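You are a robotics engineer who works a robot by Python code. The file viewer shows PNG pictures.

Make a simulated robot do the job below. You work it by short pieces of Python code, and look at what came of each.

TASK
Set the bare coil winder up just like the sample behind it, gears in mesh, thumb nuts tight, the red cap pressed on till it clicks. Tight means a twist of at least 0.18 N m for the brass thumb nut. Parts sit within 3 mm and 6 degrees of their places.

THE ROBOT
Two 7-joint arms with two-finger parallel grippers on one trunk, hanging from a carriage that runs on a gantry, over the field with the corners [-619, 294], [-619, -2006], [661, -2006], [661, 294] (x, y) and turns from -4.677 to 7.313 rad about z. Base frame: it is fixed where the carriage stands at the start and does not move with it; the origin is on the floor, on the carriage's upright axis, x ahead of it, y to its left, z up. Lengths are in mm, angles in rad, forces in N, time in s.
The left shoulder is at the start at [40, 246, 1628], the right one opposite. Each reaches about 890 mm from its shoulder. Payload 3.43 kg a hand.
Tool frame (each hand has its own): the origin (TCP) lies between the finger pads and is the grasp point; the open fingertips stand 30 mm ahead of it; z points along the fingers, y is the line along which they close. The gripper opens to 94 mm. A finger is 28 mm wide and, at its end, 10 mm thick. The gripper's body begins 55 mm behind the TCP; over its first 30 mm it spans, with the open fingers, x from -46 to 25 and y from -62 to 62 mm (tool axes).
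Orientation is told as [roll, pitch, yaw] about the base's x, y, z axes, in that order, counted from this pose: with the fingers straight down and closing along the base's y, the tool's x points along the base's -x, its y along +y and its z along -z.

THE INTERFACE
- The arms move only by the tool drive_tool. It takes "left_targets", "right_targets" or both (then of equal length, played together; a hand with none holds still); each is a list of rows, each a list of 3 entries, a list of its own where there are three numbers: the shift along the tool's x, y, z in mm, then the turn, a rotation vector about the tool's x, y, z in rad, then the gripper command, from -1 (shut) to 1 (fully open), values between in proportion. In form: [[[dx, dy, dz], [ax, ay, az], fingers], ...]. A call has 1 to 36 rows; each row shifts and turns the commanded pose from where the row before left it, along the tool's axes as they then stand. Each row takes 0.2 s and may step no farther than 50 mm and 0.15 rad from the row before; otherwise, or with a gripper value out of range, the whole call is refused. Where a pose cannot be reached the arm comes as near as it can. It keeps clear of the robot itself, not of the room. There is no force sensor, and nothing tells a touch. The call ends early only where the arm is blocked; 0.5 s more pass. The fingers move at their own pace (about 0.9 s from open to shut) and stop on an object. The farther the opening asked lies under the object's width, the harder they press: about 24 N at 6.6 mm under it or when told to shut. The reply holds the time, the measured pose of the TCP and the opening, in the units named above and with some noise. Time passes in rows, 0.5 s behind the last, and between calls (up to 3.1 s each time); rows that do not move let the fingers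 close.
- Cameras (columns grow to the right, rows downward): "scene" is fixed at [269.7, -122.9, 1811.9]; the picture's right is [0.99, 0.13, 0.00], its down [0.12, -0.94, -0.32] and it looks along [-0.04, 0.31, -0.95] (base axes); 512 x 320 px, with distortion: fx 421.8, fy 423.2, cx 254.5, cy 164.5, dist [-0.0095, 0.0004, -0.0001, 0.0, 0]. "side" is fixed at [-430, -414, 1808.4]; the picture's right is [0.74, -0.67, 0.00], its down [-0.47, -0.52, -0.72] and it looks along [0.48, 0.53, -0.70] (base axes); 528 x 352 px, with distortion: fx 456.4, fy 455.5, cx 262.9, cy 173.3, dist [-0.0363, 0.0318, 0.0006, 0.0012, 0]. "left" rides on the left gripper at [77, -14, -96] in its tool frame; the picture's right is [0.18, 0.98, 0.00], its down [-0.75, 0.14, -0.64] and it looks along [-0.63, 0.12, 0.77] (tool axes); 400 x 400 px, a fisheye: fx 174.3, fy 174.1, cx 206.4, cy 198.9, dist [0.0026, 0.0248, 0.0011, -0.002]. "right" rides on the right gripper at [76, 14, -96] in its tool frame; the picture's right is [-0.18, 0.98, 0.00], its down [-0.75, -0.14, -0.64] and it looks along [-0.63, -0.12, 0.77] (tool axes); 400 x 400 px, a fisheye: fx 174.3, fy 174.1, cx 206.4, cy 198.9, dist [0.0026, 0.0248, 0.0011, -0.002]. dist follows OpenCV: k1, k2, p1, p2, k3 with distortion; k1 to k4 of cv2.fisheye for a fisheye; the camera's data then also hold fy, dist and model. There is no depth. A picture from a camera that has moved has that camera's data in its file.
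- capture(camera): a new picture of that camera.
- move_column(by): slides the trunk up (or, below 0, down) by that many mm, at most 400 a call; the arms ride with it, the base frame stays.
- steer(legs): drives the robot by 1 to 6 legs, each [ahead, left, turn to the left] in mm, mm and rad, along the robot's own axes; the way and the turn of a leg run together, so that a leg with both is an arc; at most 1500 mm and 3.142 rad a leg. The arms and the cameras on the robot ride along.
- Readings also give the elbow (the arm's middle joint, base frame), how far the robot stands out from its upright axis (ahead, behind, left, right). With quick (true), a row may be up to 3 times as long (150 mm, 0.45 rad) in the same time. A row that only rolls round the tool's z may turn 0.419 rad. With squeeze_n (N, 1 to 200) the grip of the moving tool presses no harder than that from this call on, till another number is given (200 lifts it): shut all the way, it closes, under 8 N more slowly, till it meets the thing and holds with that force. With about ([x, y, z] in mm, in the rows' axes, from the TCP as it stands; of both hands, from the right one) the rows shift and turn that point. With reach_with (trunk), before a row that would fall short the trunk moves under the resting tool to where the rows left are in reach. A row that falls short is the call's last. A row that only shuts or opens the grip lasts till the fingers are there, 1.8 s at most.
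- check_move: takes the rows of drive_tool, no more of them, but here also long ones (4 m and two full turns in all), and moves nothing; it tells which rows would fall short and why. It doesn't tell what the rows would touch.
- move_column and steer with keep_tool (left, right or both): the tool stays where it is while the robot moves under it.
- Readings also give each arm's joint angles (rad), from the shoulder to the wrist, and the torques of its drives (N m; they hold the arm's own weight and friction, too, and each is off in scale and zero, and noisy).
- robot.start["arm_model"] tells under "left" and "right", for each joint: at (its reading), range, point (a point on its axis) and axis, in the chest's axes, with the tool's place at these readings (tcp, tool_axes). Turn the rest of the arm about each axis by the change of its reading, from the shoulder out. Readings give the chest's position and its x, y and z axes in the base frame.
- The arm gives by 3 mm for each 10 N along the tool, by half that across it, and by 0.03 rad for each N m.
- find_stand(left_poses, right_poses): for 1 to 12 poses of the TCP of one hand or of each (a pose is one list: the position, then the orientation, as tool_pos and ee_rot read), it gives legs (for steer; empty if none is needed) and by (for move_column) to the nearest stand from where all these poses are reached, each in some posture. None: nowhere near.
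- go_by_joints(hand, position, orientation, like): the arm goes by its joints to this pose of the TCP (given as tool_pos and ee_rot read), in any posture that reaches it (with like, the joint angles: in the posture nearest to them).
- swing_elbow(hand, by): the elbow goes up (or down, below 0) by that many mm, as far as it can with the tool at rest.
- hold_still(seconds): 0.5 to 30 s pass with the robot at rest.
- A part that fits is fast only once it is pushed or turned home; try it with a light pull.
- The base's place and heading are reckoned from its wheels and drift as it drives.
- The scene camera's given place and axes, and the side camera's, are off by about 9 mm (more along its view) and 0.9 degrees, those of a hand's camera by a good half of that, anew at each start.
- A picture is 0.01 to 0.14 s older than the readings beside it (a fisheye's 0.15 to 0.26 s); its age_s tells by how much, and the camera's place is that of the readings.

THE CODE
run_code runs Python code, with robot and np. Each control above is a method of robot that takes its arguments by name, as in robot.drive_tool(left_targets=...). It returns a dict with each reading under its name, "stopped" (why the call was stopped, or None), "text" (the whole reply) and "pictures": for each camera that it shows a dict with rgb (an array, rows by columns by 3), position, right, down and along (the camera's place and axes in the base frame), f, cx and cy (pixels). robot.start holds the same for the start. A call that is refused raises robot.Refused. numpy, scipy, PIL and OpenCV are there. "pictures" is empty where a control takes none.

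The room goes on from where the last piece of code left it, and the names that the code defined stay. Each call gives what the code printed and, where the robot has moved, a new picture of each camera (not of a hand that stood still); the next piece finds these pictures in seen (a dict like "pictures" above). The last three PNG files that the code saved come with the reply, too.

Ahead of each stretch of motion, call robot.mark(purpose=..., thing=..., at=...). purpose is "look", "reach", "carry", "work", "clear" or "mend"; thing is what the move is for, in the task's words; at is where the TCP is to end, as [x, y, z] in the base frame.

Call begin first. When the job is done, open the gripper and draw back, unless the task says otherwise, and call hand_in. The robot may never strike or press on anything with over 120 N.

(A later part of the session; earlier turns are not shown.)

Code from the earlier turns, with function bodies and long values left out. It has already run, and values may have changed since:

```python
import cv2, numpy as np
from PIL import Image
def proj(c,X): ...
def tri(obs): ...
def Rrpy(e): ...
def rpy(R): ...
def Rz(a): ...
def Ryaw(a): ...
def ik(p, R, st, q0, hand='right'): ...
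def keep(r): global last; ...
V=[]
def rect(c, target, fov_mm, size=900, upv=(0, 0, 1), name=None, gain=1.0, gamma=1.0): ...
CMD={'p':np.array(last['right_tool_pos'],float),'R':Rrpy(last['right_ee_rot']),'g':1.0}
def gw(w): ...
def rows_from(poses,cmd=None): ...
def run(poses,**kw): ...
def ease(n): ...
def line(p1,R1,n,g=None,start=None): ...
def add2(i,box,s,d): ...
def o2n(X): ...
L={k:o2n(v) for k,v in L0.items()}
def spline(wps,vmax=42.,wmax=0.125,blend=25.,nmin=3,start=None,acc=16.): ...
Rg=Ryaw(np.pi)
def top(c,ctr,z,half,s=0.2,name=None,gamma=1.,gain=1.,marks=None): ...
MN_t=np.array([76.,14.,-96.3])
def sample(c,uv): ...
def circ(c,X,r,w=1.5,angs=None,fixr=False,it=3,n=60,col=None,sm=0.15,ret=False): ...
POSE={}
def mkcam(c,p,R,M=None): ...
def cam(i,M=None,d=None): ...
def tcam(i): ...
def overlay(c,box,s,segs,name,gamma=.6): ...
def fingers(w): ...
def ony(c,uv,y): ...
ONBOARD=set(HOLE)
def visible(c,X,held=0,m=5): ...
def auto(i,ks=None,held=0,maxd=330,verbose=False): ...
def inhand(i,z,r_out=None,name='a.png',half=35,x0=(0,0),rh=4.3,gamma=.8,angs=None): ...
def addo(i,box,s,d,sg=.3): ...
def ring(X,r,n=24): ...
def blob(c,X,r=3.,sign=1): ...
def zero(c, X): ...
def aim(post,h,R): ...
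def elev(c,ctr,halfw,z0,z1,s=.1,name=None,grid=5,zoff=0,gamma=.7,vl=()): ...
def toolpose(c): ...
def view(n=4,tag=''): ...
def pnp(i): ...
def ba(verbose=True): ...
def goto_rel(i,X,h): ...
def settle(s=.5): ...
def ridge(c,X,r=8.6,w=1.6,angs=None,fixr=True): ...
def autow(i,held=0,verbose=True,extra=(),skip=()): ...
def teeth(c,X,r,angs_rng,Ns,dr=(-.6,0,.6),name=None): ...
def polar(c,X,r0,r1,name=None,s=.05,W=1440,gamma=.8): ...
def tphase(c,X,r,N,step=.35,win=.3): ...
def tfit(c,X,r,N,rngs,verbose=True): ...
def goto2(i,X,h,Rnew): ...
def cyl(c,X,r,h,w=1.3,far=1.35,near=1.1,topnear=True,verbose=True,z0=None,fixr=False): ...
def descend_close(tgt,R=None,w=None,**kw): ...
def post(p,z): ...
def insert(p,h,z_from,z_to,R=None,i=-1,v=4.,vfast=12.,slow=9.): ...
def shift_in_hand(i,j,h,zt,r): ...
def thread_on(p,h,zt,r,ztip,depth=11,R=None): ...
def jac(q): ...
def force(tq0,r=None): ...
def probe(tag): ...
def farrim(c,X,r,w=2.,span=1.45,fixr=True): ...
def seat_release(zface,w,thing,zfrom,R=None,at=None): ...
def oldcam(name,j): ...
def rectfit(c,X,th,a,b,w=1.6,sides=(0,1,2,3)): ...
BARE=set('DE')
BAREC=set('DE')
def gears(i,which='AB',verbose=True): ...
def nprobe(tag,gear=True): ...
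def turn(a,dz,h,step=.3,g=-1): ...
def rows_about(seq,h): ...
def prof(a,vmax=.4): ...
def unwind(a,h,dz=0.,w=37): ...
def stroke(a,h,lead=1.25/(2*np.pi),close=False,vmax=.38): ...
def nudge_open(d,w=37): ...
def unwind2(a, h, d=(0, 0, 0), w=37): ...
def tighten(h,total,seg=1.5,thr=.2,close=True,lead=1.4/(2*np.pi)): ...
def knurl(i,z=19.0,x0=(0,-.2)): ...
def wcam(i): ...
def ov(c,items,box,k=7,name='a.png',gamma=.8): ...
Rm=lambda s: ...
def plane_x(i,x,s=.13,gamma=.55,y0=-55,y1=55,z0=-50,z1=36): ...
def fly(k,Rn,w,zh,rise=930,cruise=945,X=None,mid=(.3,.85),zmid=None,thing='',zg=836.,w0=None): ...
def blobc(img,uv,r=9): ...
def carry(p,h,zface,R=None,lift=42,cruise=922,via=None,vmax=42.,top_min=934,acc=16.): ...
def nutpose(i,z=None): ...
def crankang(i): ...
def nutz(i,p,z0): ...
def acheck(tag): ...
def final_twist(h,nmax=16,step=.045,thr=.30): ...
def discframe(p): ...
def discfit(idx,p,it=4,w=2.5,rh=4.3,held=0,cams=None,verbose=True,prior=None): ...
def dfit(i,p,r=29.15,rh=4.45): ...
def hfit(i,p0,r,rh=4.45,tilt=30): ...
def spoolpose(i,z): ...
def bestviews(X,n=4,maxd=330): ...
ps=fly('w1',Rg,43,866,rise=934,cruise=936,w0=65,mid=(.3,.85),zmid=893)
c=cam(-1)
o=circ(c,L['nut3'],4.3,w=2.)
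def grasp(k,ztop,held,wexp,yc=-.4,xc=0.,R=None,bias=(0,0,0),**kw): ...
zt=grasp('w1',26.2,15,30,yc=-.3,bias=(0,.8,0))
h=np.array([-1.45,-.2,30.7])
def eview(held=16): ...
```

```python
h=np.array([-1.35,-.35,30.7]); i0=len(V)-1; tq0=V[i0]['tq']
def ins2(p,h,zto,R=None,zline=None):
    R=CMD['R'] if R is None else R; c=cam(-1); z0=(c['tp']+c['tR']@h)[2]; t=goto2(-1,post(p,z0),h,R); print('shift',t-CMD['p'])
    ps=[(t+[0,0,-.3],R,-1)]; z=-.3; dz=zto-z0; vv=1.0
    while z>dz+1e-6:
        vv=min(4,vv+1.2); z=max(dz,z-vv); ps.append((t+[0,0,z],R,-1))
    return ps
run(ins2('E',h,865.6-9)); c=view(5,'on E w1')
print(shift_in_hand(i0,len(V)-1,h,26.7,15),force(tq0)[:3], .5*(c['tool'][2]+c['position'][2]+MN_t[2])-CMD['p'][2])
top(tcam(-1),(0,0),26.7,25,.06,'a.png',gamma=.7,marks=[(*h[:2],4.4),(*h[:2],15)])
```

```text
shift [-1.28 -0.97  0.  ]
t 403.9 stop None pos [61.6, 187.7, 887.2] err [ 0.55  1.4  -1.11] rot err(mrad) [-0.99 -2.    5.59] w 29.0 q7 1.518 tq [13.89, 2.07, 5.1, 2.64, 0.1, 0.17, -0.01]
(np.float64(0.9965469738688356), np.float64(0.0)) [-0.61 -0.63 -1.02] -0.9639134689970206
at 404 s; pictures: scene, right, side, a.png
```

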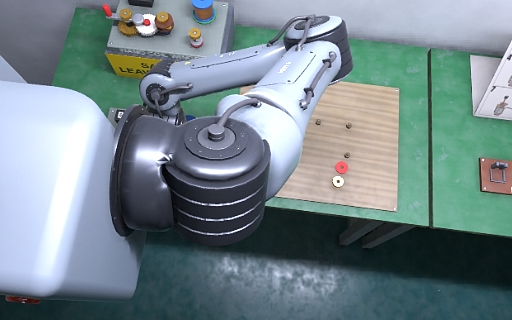

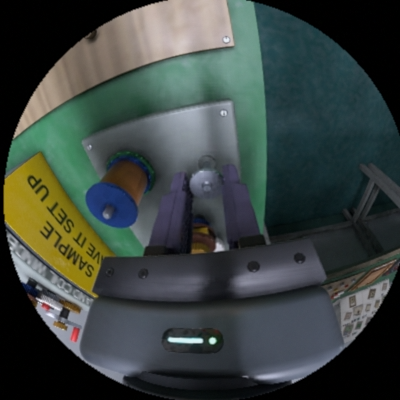

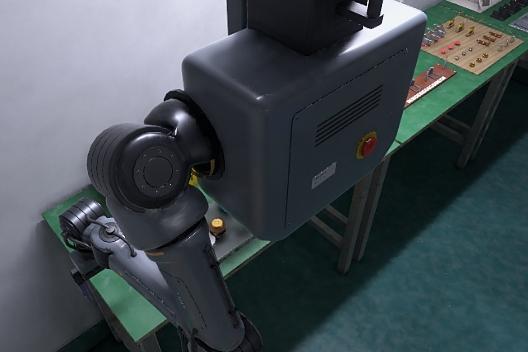

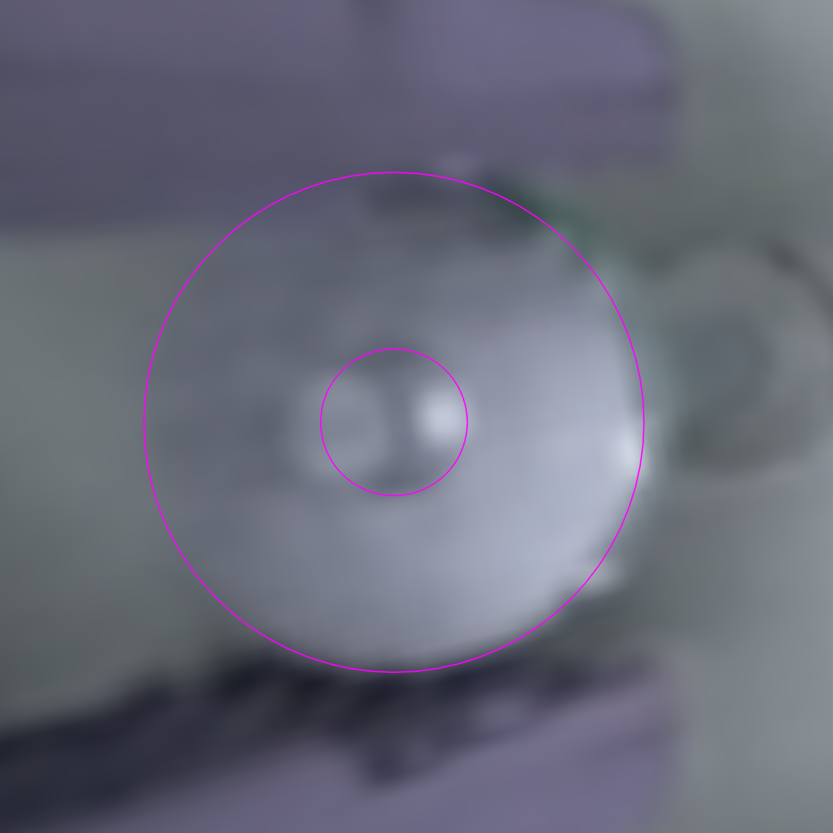

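```python
c=seat_release(825.4,41,'first steel washer',856.4); BAREC.discard('E'); BARE.discard('E')
autow(-1,held=16); c=cam(-1); print(c['tp'])
top(c,post('E',0),829,25,.06,'a.png',gamma=.7,marks=[(*post('E',0)[:2],4.4),(*post('E',0)[:2],15)])
ih=[i for i in range(len(V)) if V[i]['tag']=='hover w1'][0]
print('peg',circ(cam(ih),[467.5,272,812],6.5,w=2.5))
top(cam(ih),(456,236),809.5,55,.13,'b.png',marks=[(*L['red'][:2],16),(467.5,272,6.5)])
```

```text
t 405.4 stop None pos [62.3, 186.6, 855.4] err [ 1.25  0.3  -1.91] rot err(mrad) [-2.99 -2.01  5.59] w 29.0 q7 1.426 tq [13.5, 1.62, 4.89, 2.63, 0.06, 0.24, -0.04]
   seat force [-0.27 -0.4  -0.69]
t 406.1 stop None pos [61.2, 186.9, 856.1] err [ 0.15  0.6  -1.21] rot err(mrad) [-2.99 -2.01  5.59] w 40.8 q7 1.428 tq [13.85, 1.64, 5.24, 2.61, 0.01, 0.23, -0.01]
[('wFR', [0.2, 0.5]), ('wBR', [0.2, -0.1]), ('sFL', [-0.3, -0.6])]
[ 61.02 187.21 856.13]
peg (array([469.12, 272.32, 812.  ]), np.float64(6.449511463125625), 1.0176954729382448, np.float64(0.8833333333333333))
at 406 s; pictures: scene, right, side, a.png, b.png
```

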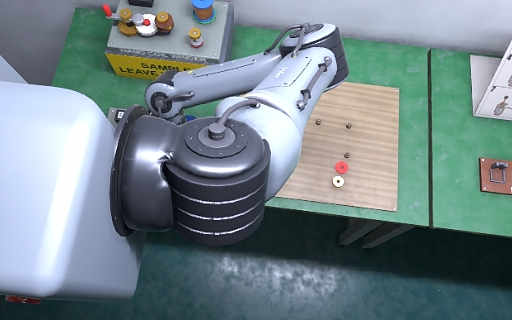

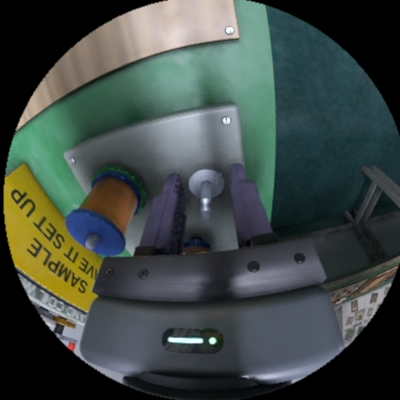

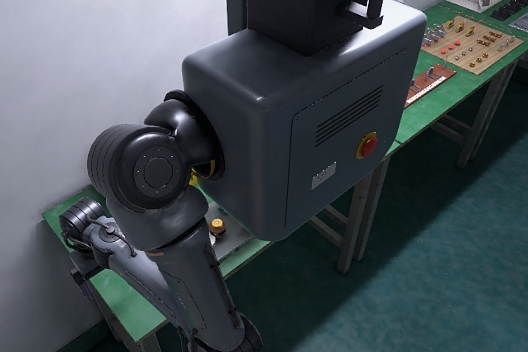

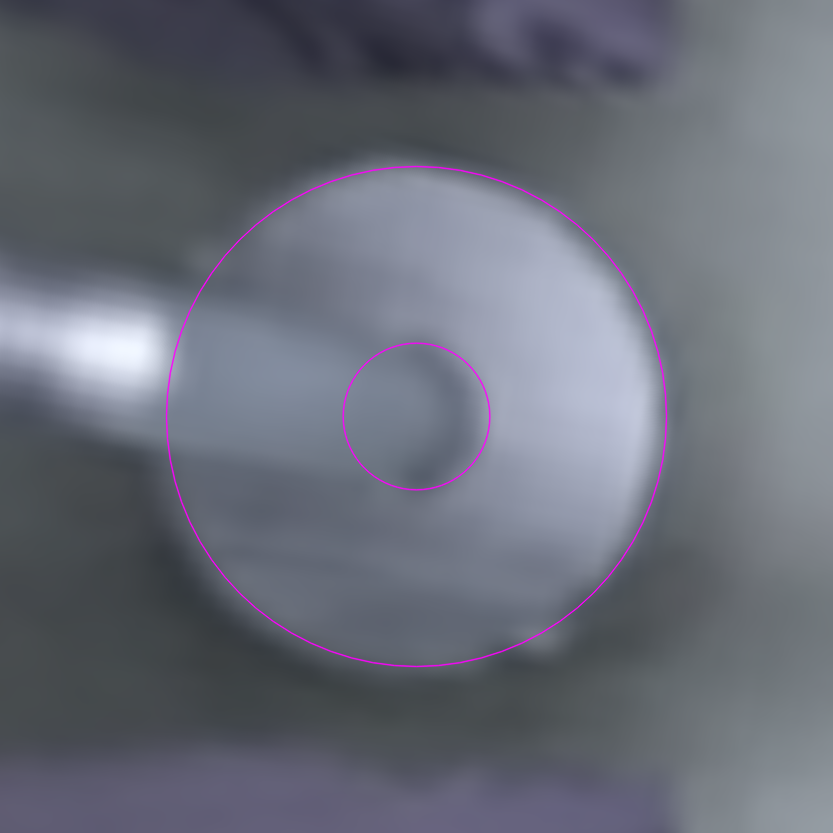

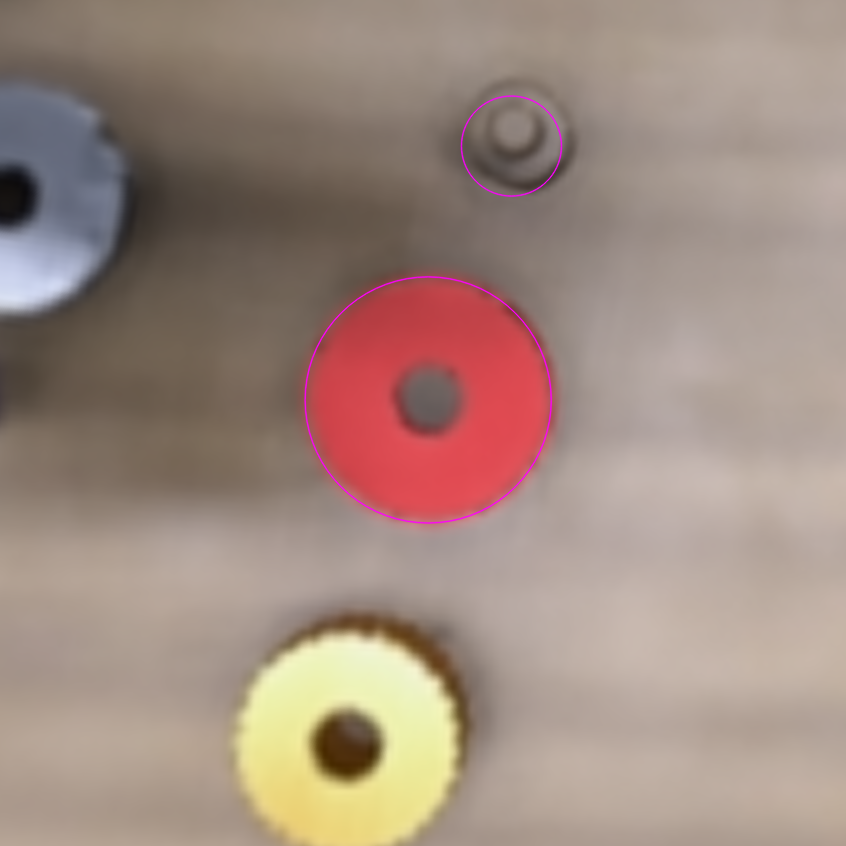

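```python
Rr=Ryaw(np.pi+np.radians(55)); ps=fly('red',Rr,44,866,rise=908,cruise=910,w0=41,zmid=886)
print(np.array([p[0] for p in ps]).round(1))
robot.mark(purpose='reach',thing='red felt washer',at=[456.7,239.,836.])
run(ps); settle(); c=view(8,'hover red'); print(auto(-1,verbose=True)); c=cam(-1); print(c['tp'],c['tR'][:,2])
print(circ(c,L['red'],4.4),circ(c,L['red'],16))
top(c,L['red'],809.5,45,.1,'a.png',marks=[(*L['red'][:2],4.3),(*L['red'][:2],16)])
```

```text
[[ 61.  186.3 866.2]
 [ 61.2 186.3 889.9]
 [ 81.5 189.  908.3]
 [120.1 194.2 909. ]
 [158.7 199.3 909.6]
 [197.3 204.4 908.1]
 [235.7 209.6 903.8]
 [274.1 214.7 899.6]
 [312.5 219.8 895.4]
 [350.9 224.9 891.1]
 [389.2 230.  886.7]
 [426.  234.9 876.4]
 [448.3 237.9 868.8]
 [456.7 239.  866. ]]
t 409.4 stop None pos [457.9, 242.7, 865.5] err [ 1.22  3.7  -0.5 ] rot err(mrad) [-0.57 -0.82  8.66] w 43.9 q7 -0.648 tq [9.86, 8.09, 4.72, -0.67, 0.1, 0.29, 0.06]
red [-0.01  0.01  0.  ] 4.23 0.12 1.0 True
['red']
[456.74 243.23 864.99] [ 0.  0. -1.]
(array([456.67, 239.01, 809.58]), np.float64(4.225705934538644), 0.12446228527667441, np.float64(1.0)) (array([457.63, 239.81, 809.58]), np.float64(16.473387608110098), 0.20296713620714613, np.float64(0.9666666666666667))
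at 410 s; pictures: scene, right, side, a.png
```

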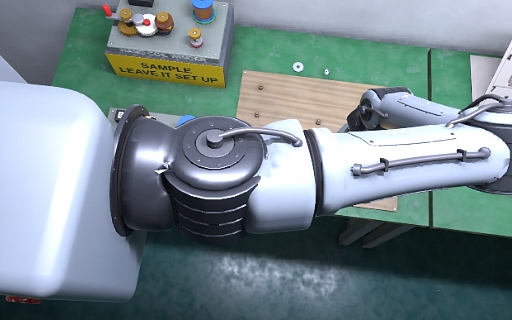

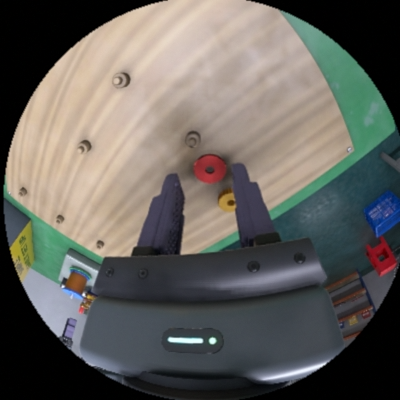

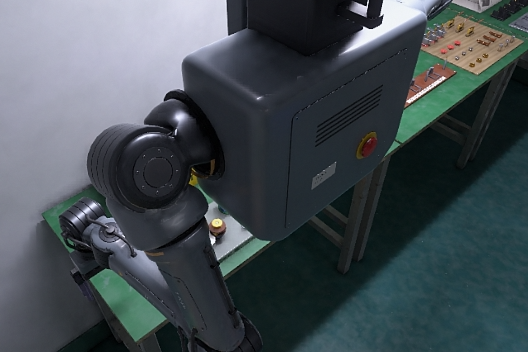

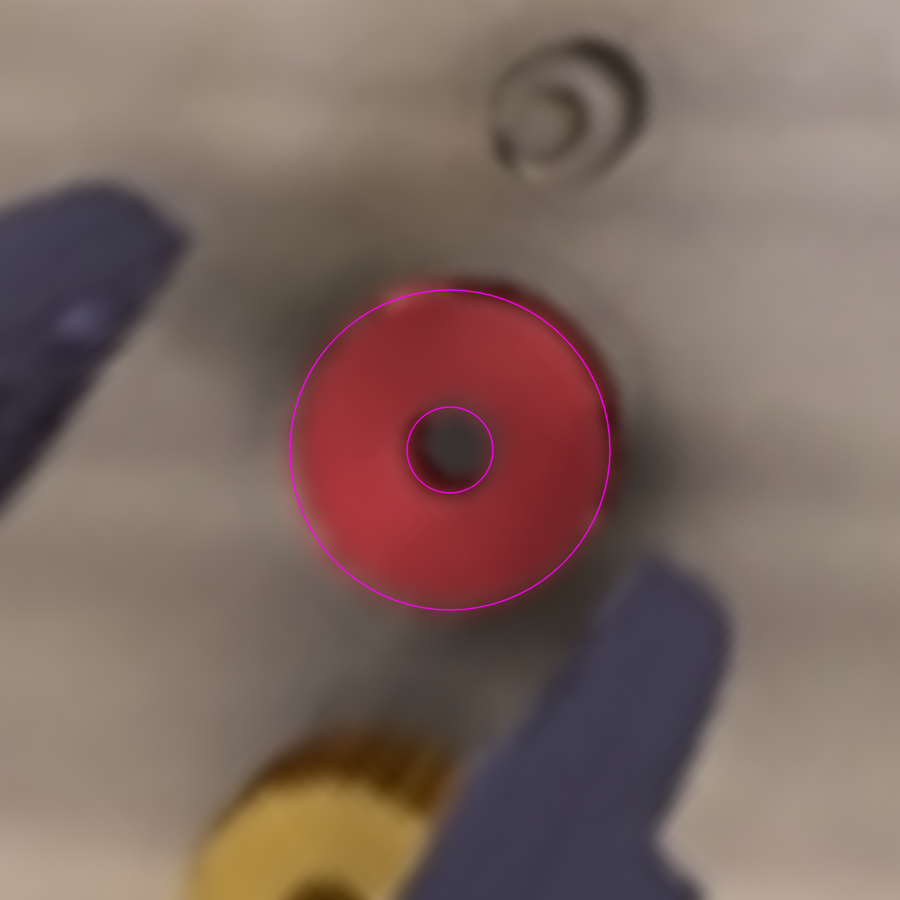

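```python
zt=grasp('red',26.0,16,32,yc=-.3,bias=(-.3,.3,0)); ig=len(V)-1
print(inhand(-1,zt[2],16,half=25,x0=(zt[0],-.3)))
```

```text
grasp at [456.49 234.87 836.59]
t 412.0 stop None pos [457.7, 238.7, 836.9] err [1.21 3.83 0.31] rot err(mrad) [0.57 0.82 8.66] w 30.5 q7 -0.646 tq [10.17, 9.32, 4.08, -0.77, 0.03, 0.2, 0.02]
[]
in hand [-0.12 -0.67 27.15] [457.29 238.71 836.73]
hole (array([-0.12, -0.33, 27.15]), np.float64(4.177607283180171), 0.13492803756542437, np.float64(1.0))
rim (array([-0.32, -0.32, 27.15]), np.float64(15.648039454387085), 0.09518894709930513, np.float64(0.9))
((array([-0.12, -0.33, 27.15]), np.float64(4.177607283180171), 0.13492803756542437, np.float64(1.0)), (array([-0.32, -0.32, 27.15]), np.float64(15.648039454387085), 0.09518894709930513, np.float64(0.9)))
at 412 s; pictures: scene, right, side, a.png
```

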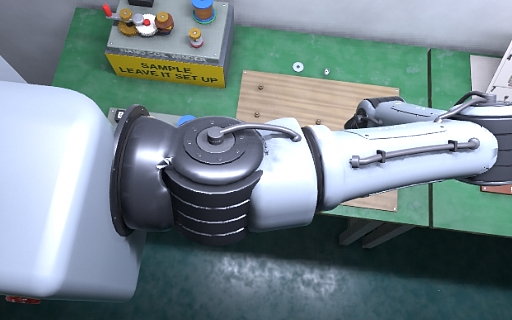

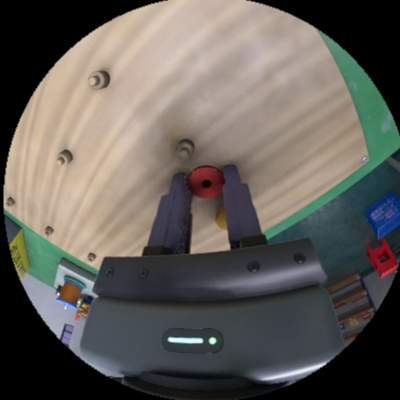

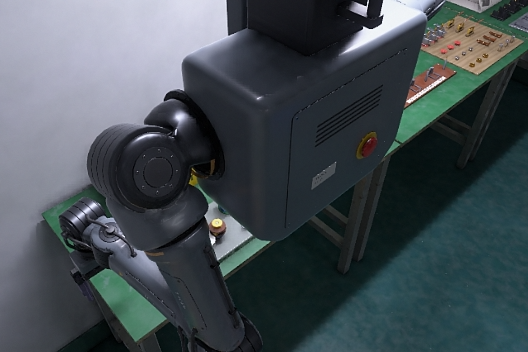

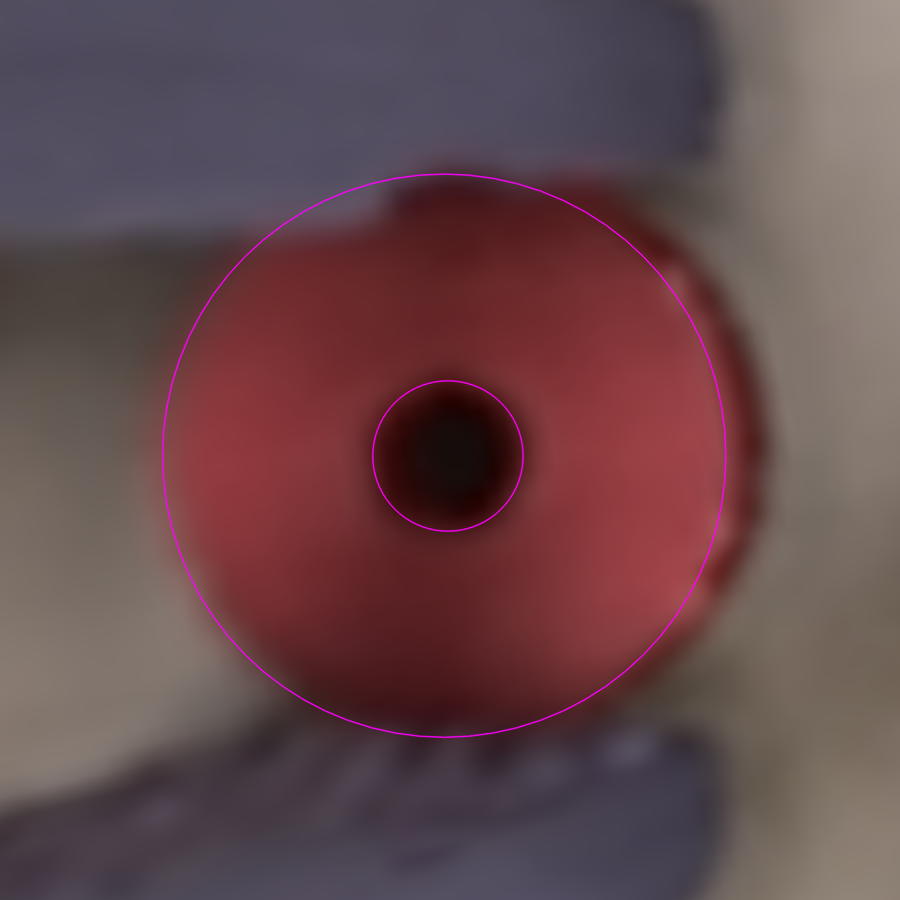

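```python
FF=np.array([-.8,-1.0,0]); h=np.array([-.15,-.3,31.1])
robot.mark(purpose='carry',thing='red felt washer',at=[60.8,188.1,860.])
carry('E',h,865.6+4.,R=Rr,lift=35,cruise=898,vmax=32,acc=8,top_min=912)
print(inhand(-1,27.1,15.8,half=25,x0=(-.15,-.3)))
def eview(held=16,box=(110,80,280,230),z=829,r=15):
    autow(-1,held=held,skip=('Et','Eb'),extra=()); gears(-1); pnp(-1); c=cam(-1); i=len(V)-1
    print('face',c['tp']+c['tR']@h,'post',L['Et'],'corr',POSE[i][:3])
    ov(c,[(post('D',829),29.2,(255,0,255)),(post('D',881.3),25.8,(255,0,255)),(post('E',z),r,(255,0,255)),(post('E',865.6),3.3,(255,0,255)),(post('C',879),13.8,(255,0,255)),(c['tp']+c['tR']@h,4.3,(0,255,255))],box,6,name='b.png')
eview(box=(90,30,290,230))
```

```text
t 416.0 stop None pos [61.4, 187.8, 899.0] err [ 0.98  0.88 -1.7 ] rot err(mrad) [-0.57 -0.82  8.66] w 30.5 q7 0.604 tq [13.95, 1.1, 5.61, 2.17, 0.02, 0.14, 0.02]
hole (array([ 0.81,  0.06, 27.1 ]), np.float64(3.455543430936648), 0.2055752366155869, np.float64(0.95))
rim (array([-0.83, -0.51, 27.1 ]), np.float64(14.984017080050341), 0.09987950198376794, np.float64(1.0))
((array([ 0.81,  0.06, 27.1 ]), np.float64(3.455543430936648), 0.2055752366155869, np.float64(0.95)), (array([-0.83, -0.51, 27.1 ]), np.float64(14.984017080050341), 0.09987950198376794, np.float64(1.0)))
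[('wFR', [-0.1, -0.0]), ('wBR', [-0.1, 0.2]), ('sFL', [0.3, -0.1])]
face [ 61.13 188.59 868.63] post [ 60.81 187.92 866.31] corr [ 0.51  0.69 -0.52]
at 416 s; pictures: scene, right, side, a.png, b.png
```

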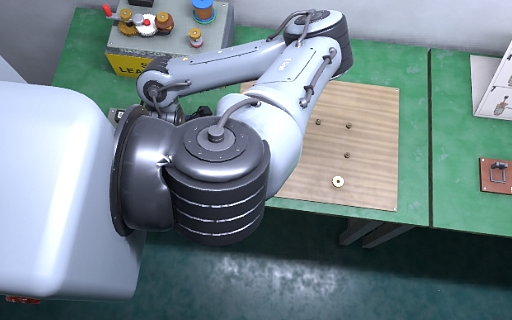

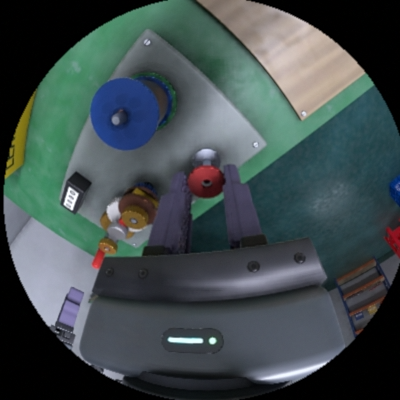

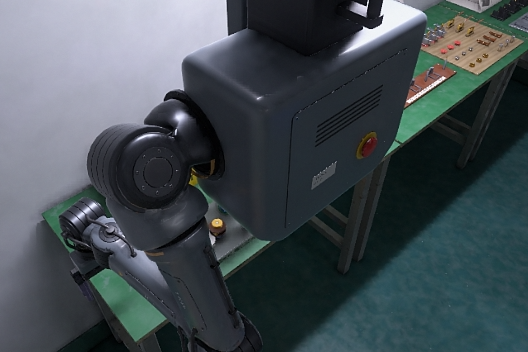

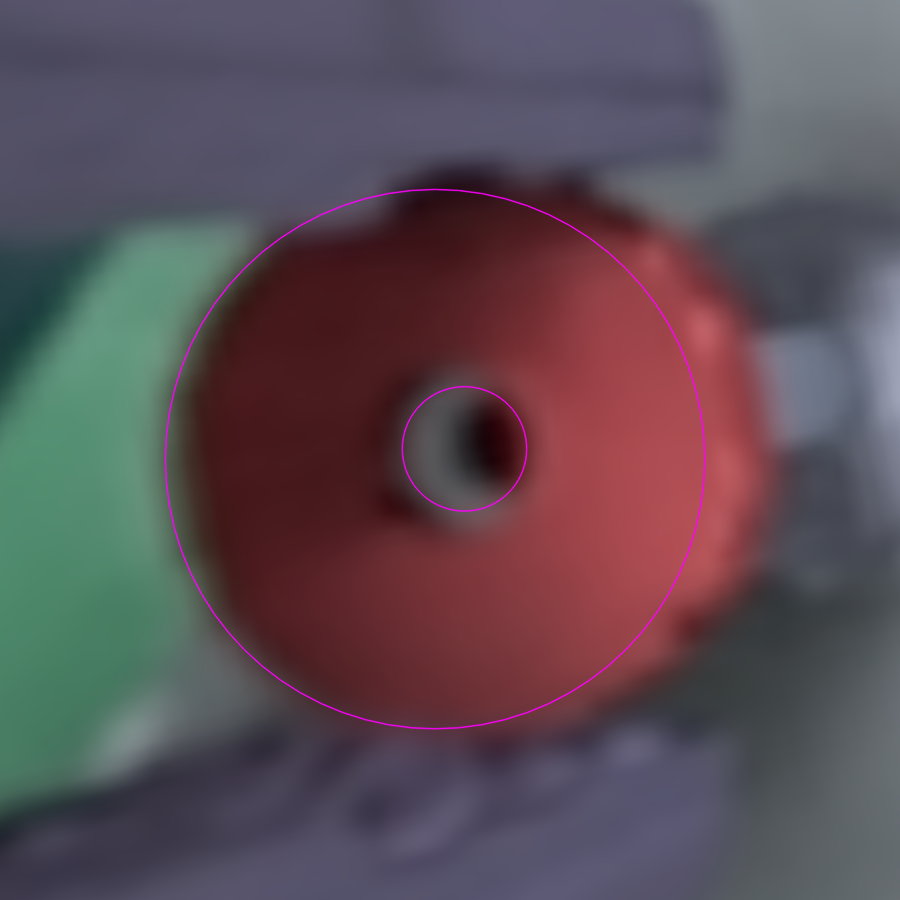

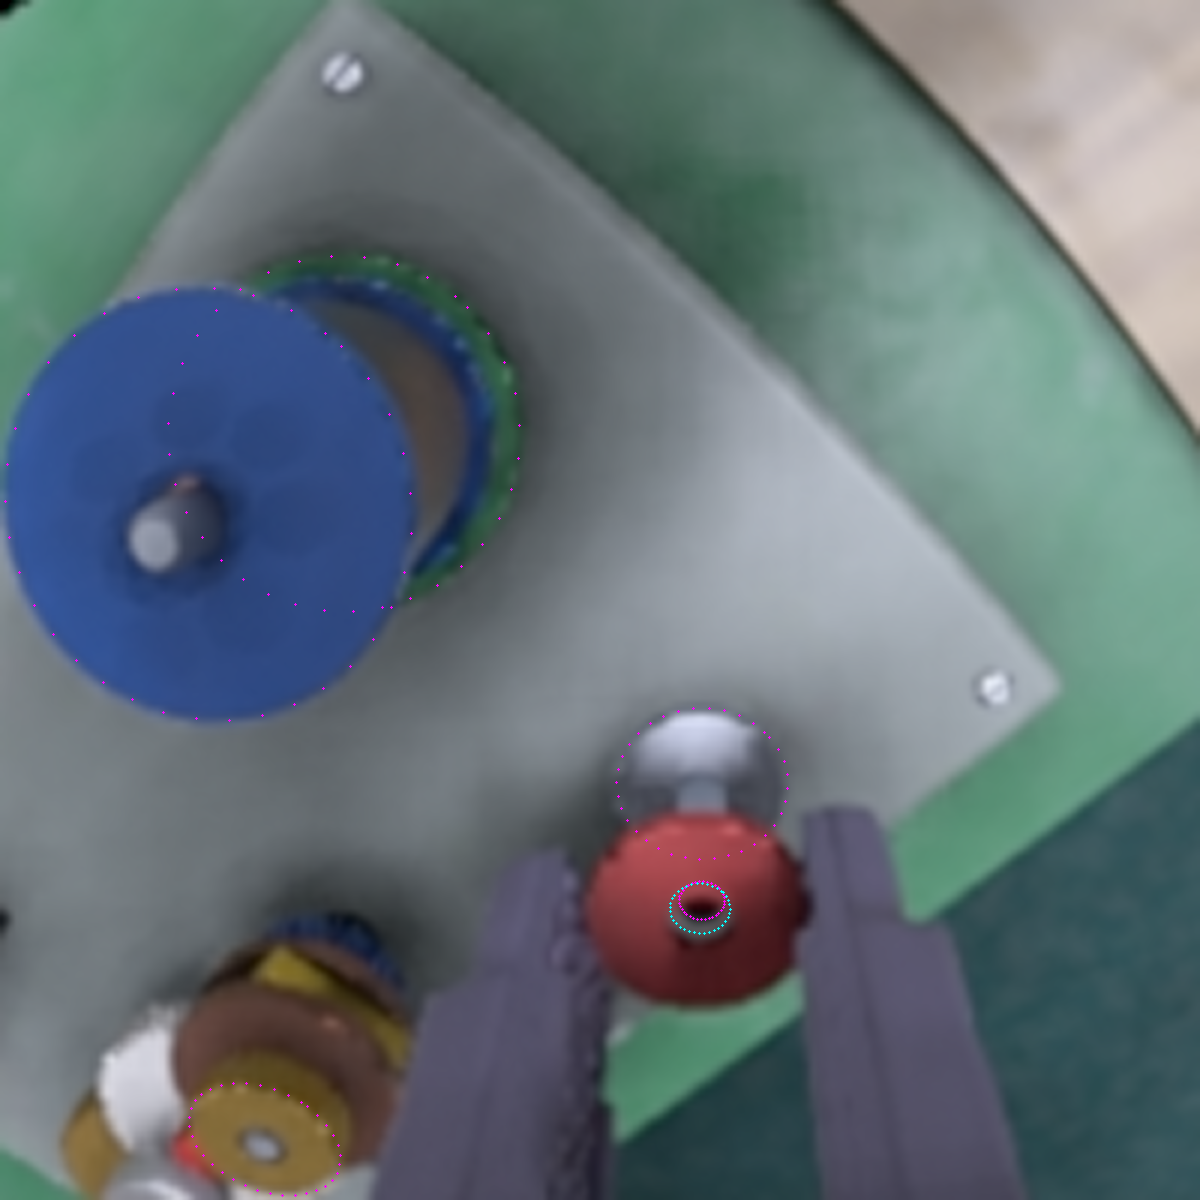

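```python
h=np.array([.15,-.3,31.2]); i0=len(V)-1; tq0=V[i0]['tq']
run(ins2('E',h,865.6-9)); c=view(5,'on E red')
print(shift_in_hand(i0,len(V)-1,h,27.1,15.8),force(tq0)[:3], .5*(c['tool'][2]+c['position'][2]+MN_t[2])-CMD['p'][2])
top(tcam(-1),(0,0),27.1,25,.06,'a.png',gamma=.7,marks=[(*h[:2],4.4),(*h[:2],15.8)])
```

```text
shift [-0.42 -0.87  0.  ]
t 417.7 stop None pos [61.9, 186.7, 887.6] err [ 1.9   0.65 -1.17] rot err(mrad) [1.96 1.07 9.66] w 30.5 q7 0.565 tq [13.53, 2.07, 4.78, 2.23, -0.29, 0.47, 0.0]
(np.float64(0.9946964737206511), np.float64(0.0)) [ 0.71 -0.55  0.18] -1.3729379278385068
at 418 s; pictures: scene, right, side, a.png
```

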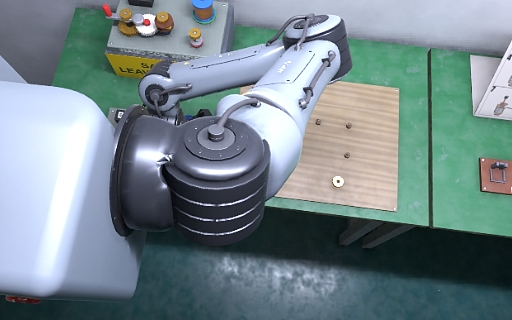

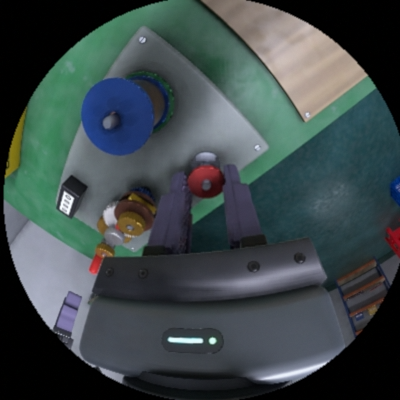

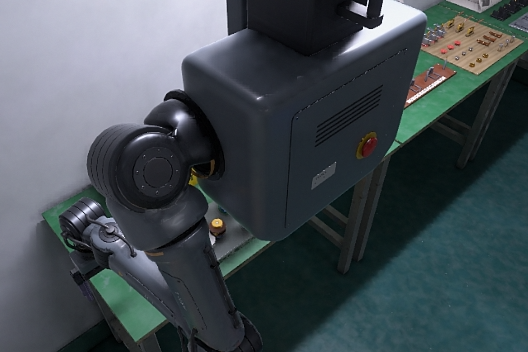

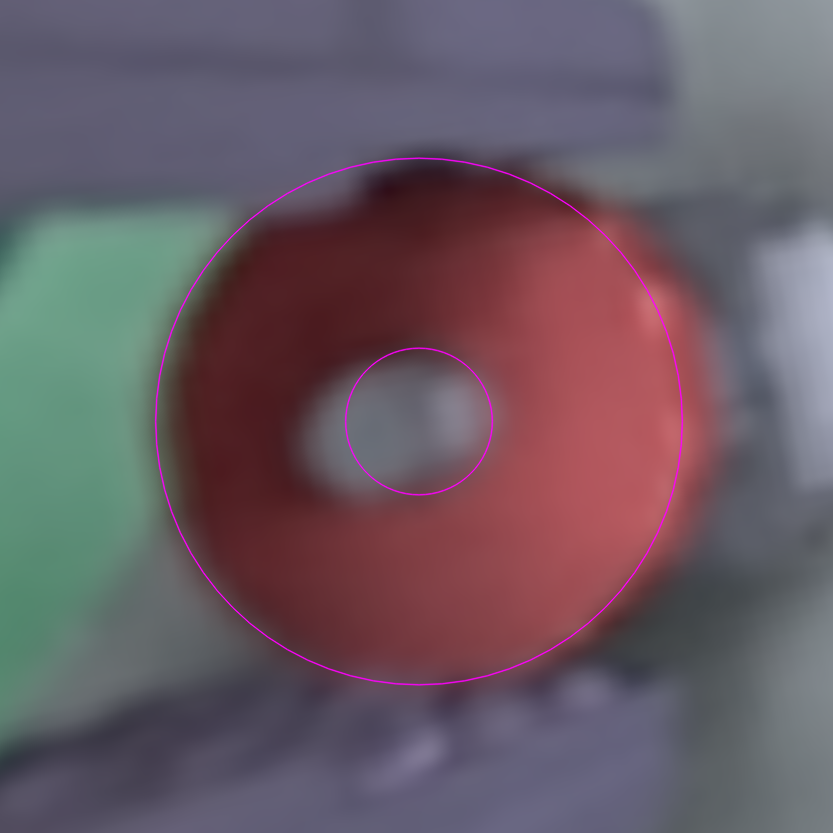

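```python
c=seat_release(829.4,43,'red felt washer',856.2)
autow(-1,held=16); c=cam(-1); print(c['tp'])
top(c,post('E',0),833,25,.06,'a.png',gamma=.7,marks=[(*post('E',0)[:2],4.4),(*post('E',0)[:2],16)])
ims=[]
for i in (17,71):
    im=top(cam(i),(360,505),805.4,(75,40),.15,gamma=.8)
    for y in range(470,545,10): cv2.line(im,(0,int((545-y)/.15)),(14,int((545-y)/.15)),(255,255,0),1); cv2.putText(im,str(y),(16,int((545-y)/.15)+4),0,.4,(255,255,0),1)
    ims.append(im)
Image.fromarray(np.vstack(ims)).save('b.png')
obs=[]
for i in (16,17,71,72,61,62):
    c=cam(i)
    if visible(c,L['w2'],0,2):
        o=circ(c,L['w2'],4.3); o2=circ(c,L['w2'],15); print(i,c['position'].round(0),o and o[0],o2 and (o2[0],o2[1]))
        if o and o[2]<.25: obs.append((c,proj(c,o[0])[0]))
print(tri(obs))
```

```text
t 418.9 stop None pos [61.0, 186.6, 861.9] err [ 1.    0.55 -0.07] rot err(mrad) [-0.82  0.57  9.66] w 30.5 q7 0.478 tq [13.61, 2.02, 4.79, 2.51, -0.1, 0.36, -0.03]
   seat force [-0.47 -0.35 -0.23]
t 419.7 stop None pos [61.1, 186.5, 861.8] err [ 1.1   0.45 -0.17] rot err(mrad) [-0.82  0.57  9.66] w 42.1 q7 0.478 tq [13.85, 0.92, 5.1, 2.61, -0.08, 0.22, 0.03]
[('wFR', [-0.2, -0.2]), ('wBR', [-0.1, 0.2]), ('sFL', [0.5, 0.0])]
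[ 61.13 186.7  861.77]
16 [389. 413. 962.] [321.29 517.79 803.39] (array([321.26, 517.8 , 803.39]), np.float64(14.941535244219404))
17 [386. 415. 930.] [321.2  517.84 803.39] (array([321.13, 517.92, 803.39]), np.float64(15.014517905409257))
71 [240. 444. 965.] [321.25 517.81 803.39] (array([321.22, 517.83, 803.39]), np.float64(14.91784804219846))
61 [552. 504. 966.] [319.98 517.33 803.39] (array([320.01, 517.72, 803.39]), np.float64(14.903409110714062))
62 [555. 501. 929.] [322.04 518.03 803.39] (array([320.38, 517.74, 803.39]), np.float64(14.789036206845852))
(array([321.23, 517.71, 803.53]), [0.1, 0.0, 0.1, 0.5, 0.5])
at 420 s; pictures: scene, right, side, a.png, b.png
```

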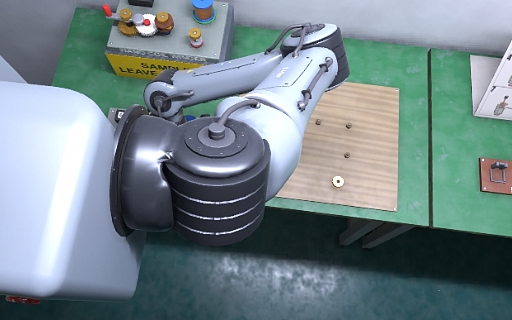

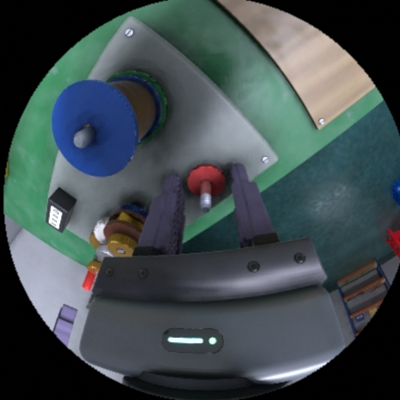

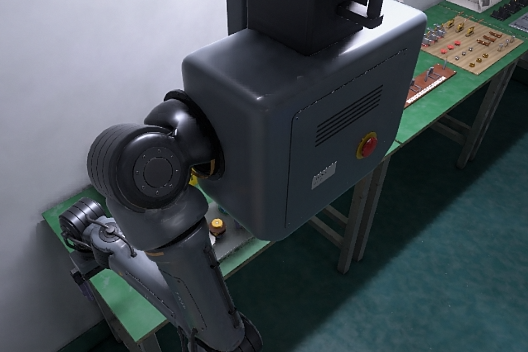

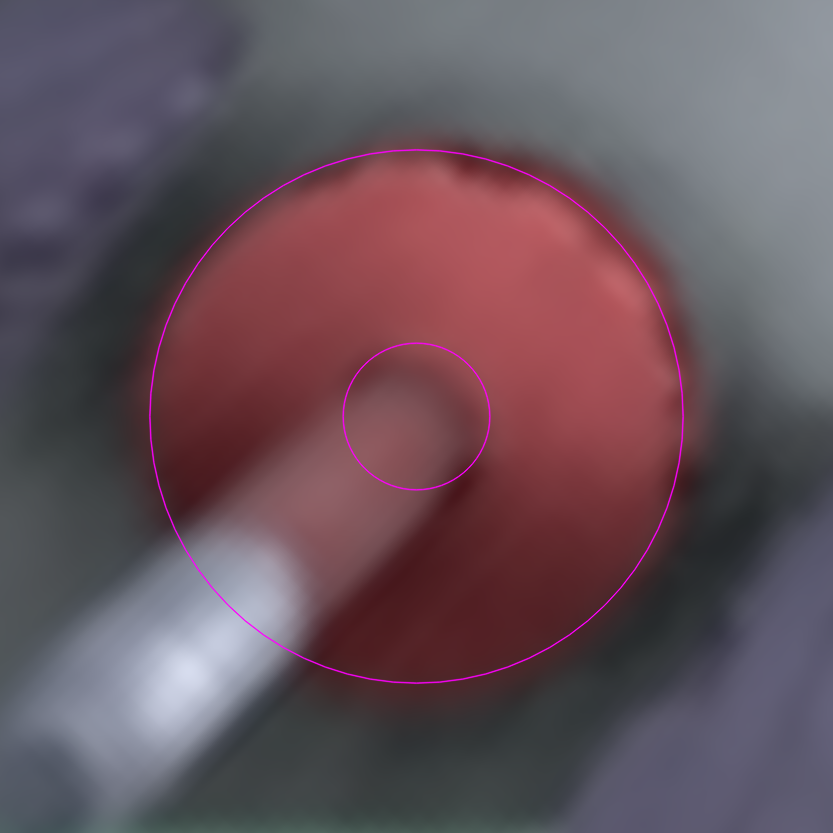

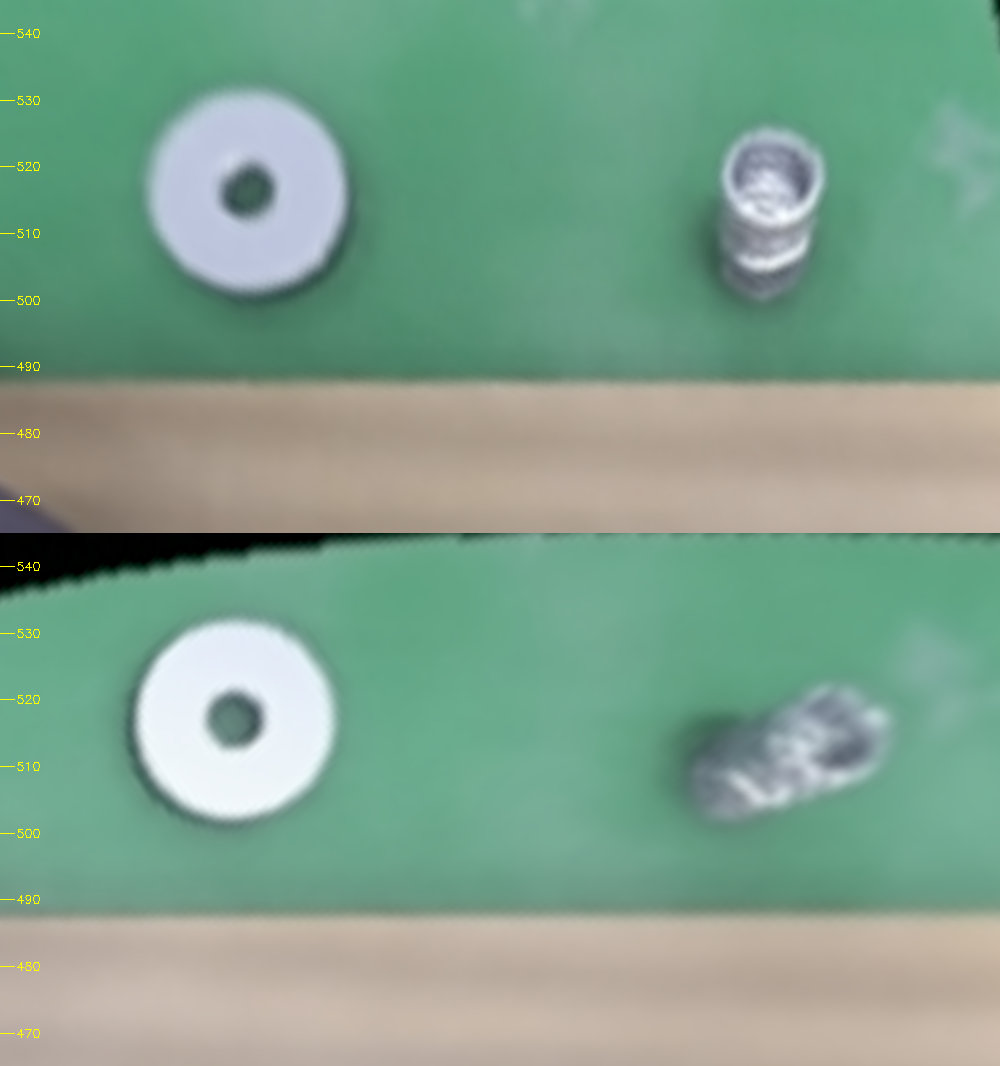

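```python
L['w2']=np.array([321.23,517.8,803.45]); Rw=Ryaw(np.pi-np.radians(72)); p0=CMD['p'].copy(); ph=np.r_[L['w2'][:2]+[0,-2],862]
Rm=lambda s: Ryaw(np.pi+np.radians(55-127*s))
ps=spline([(np.r_[p0[:2],908],Rr,gw(43)),(np.array([190,250,915.]),Rm(.33),gw(43)),(np.array([300,465,885.]),Rm(.9),gw(43)),(ph,Rw,gw(43))],blend=26,wmax=.135)
print(len(ps),np.array([p[0] for p in ps]).round(0).tolist()); print(robot.check_move(right_targets=rows_from(ps))['text'])
robot.mark(purpose='reach',thing='second steel washer',at=[321.2,517.8,830.])
run(ps); settle(); c=view(8,'hover w2'); print(auto(-1,verbose=True)); c=cam(-1); print(c['tp'],c['tR'][:,2])
print(circ(c,L['w2'],4.3),circ(c,L['w2'],15))
top(c,L['w2'],803.45,45,.1,'a.png',marks=[(*L['w2'][:2],4.3),(*L['w2'][:2],15)])
```

```text
20 [[60.0, 186.0, 871.0], [60.0, 186.0, 896.0], [77.0, 195.0, 909.0], [101.0, 206.0, 910.0], [125.0, 218.0, 911.0], [149.0, 230.0, 913.0], [172.0, 241.0, 914.0], [193.0, 256.0, 914.0], [205.0, 279.0, 911.0], [216.0, 302.0, 908.0], [228.0, 324.0, 905.0], [240.0, 347.0, 901.0], [251.0, 370.0, 898.0], [263.0, 393.0, 895.0], [275.0, 415.0, 892.0], [286.0, 438.0, 889.0], [298.0, 461.0, 885.0], [310.0, 490.0, 874.0], [318.0, 509.0, 865.0], [321.0, 516.0, 862.0]]
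every row is in reach
t 424.2 stop None pos [318.7, 518.4, 859.8] err [-2.53  2.6  -2.2 ] rot err(mrad) [ 0.95  0.31 12.04] w 42.1 q7 1.457 tq [21.37, 5.41, 3.7, -1.4, 0.04, 0.23, -0.01]
w2 [-0.07 -0.01  0.  ] 4.28 0.05 1.0 True
['w2']
[319.98 519.21 860.62] [ 0.  0. -1.]
(array([321.16, 517.79, 803.45]), np.float64(4.2790491235545165), 0.05499818388362554, np.float64(1.0)) (array([321.34, 517.97, 803.45]), np.float64(15.018491831141892), 0.10061254728143287, np.float64(1.0))
at 425 s; pictures: scene, right, side, a.png
```

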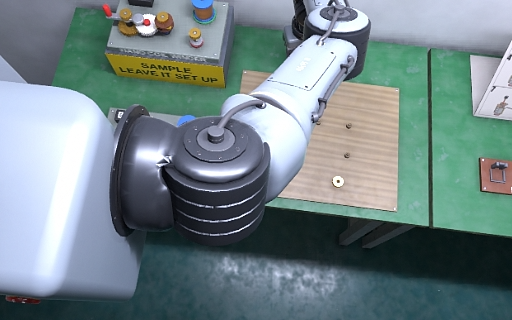

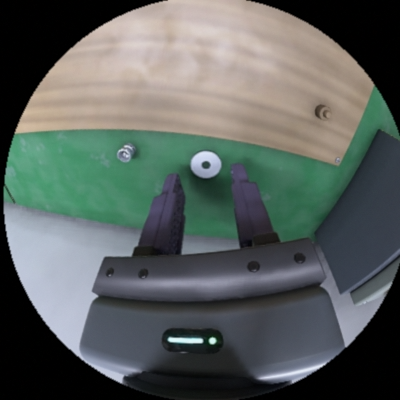

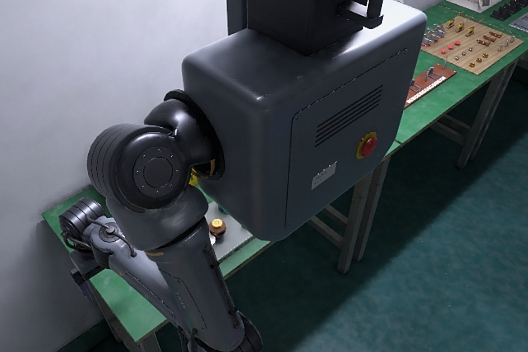

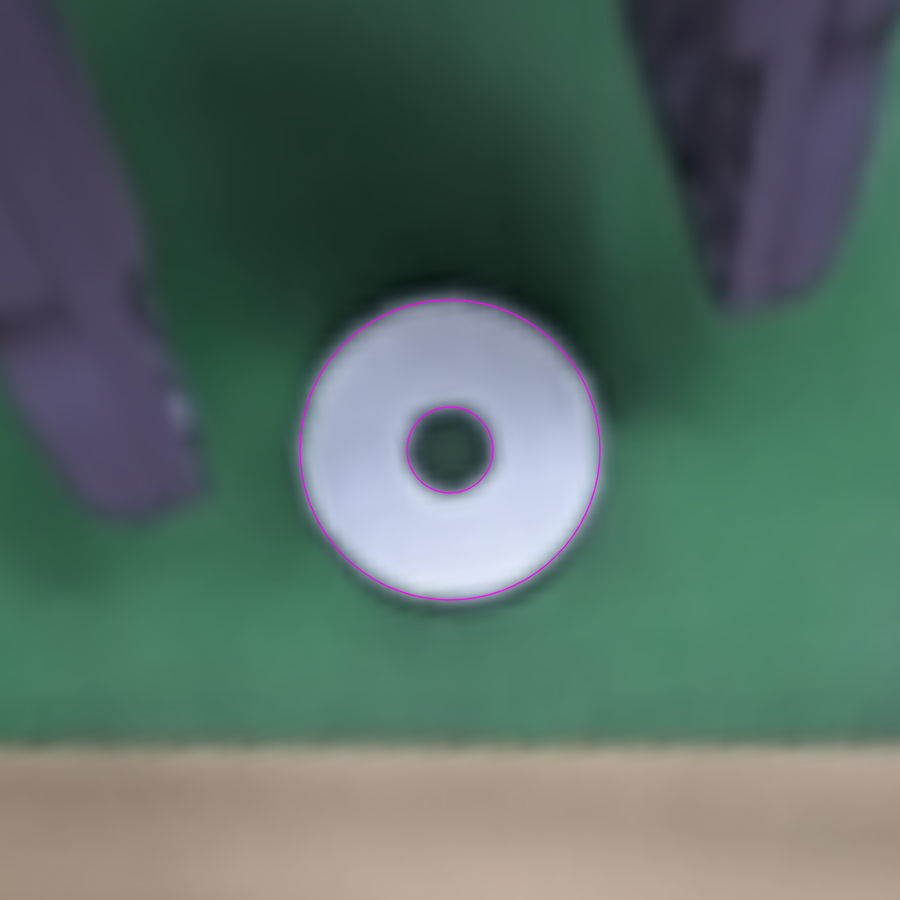

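```python
ihw=len(V)-1
zt=grasp('w2',25.8,15,30,yc=-.3); ig=len(V)-1
print(inhand(-1,zt[2],15,half=25,x0=(zt[0],-.3)))
```

```text
grasp at [322.16 514.22 830.63]
t 426.8 stop None pos [320.1, 517.4, 829.5] err [-2.06  3.18 -1.13] rot err(mrad) [0.95 0.31 6.04] w 28.4 q7 1.395 tq [21.63, 5.14, 2.67, -2.01, -0.04, 0.21, 0.02]
[]
in hand [-0.14 -2.02 26.23] [319.33 517.01 829.68]
hole (array([-0.33, -0.14, 26.23]), np.float64(4.202863971897398), 0.09282286602772327, np.float64(1.0))
rim (array([-1.7 , -0.33, 26.23]), np.float64(13.991967422928093), 0.06802544818296426, np.float64(0.9625))
((array([-0.33, -0.14, 26.23]), np.float64(4.202863971897398), 0.09282286602772327, np.float64(1.0)), (array([-1.7 , -0.33, 26.23]), np.float64(13.991967422928093), 0.06802544818296426, np.float64(0.9625)))
at 427 s; pictures: scene, right, side, a.png
```

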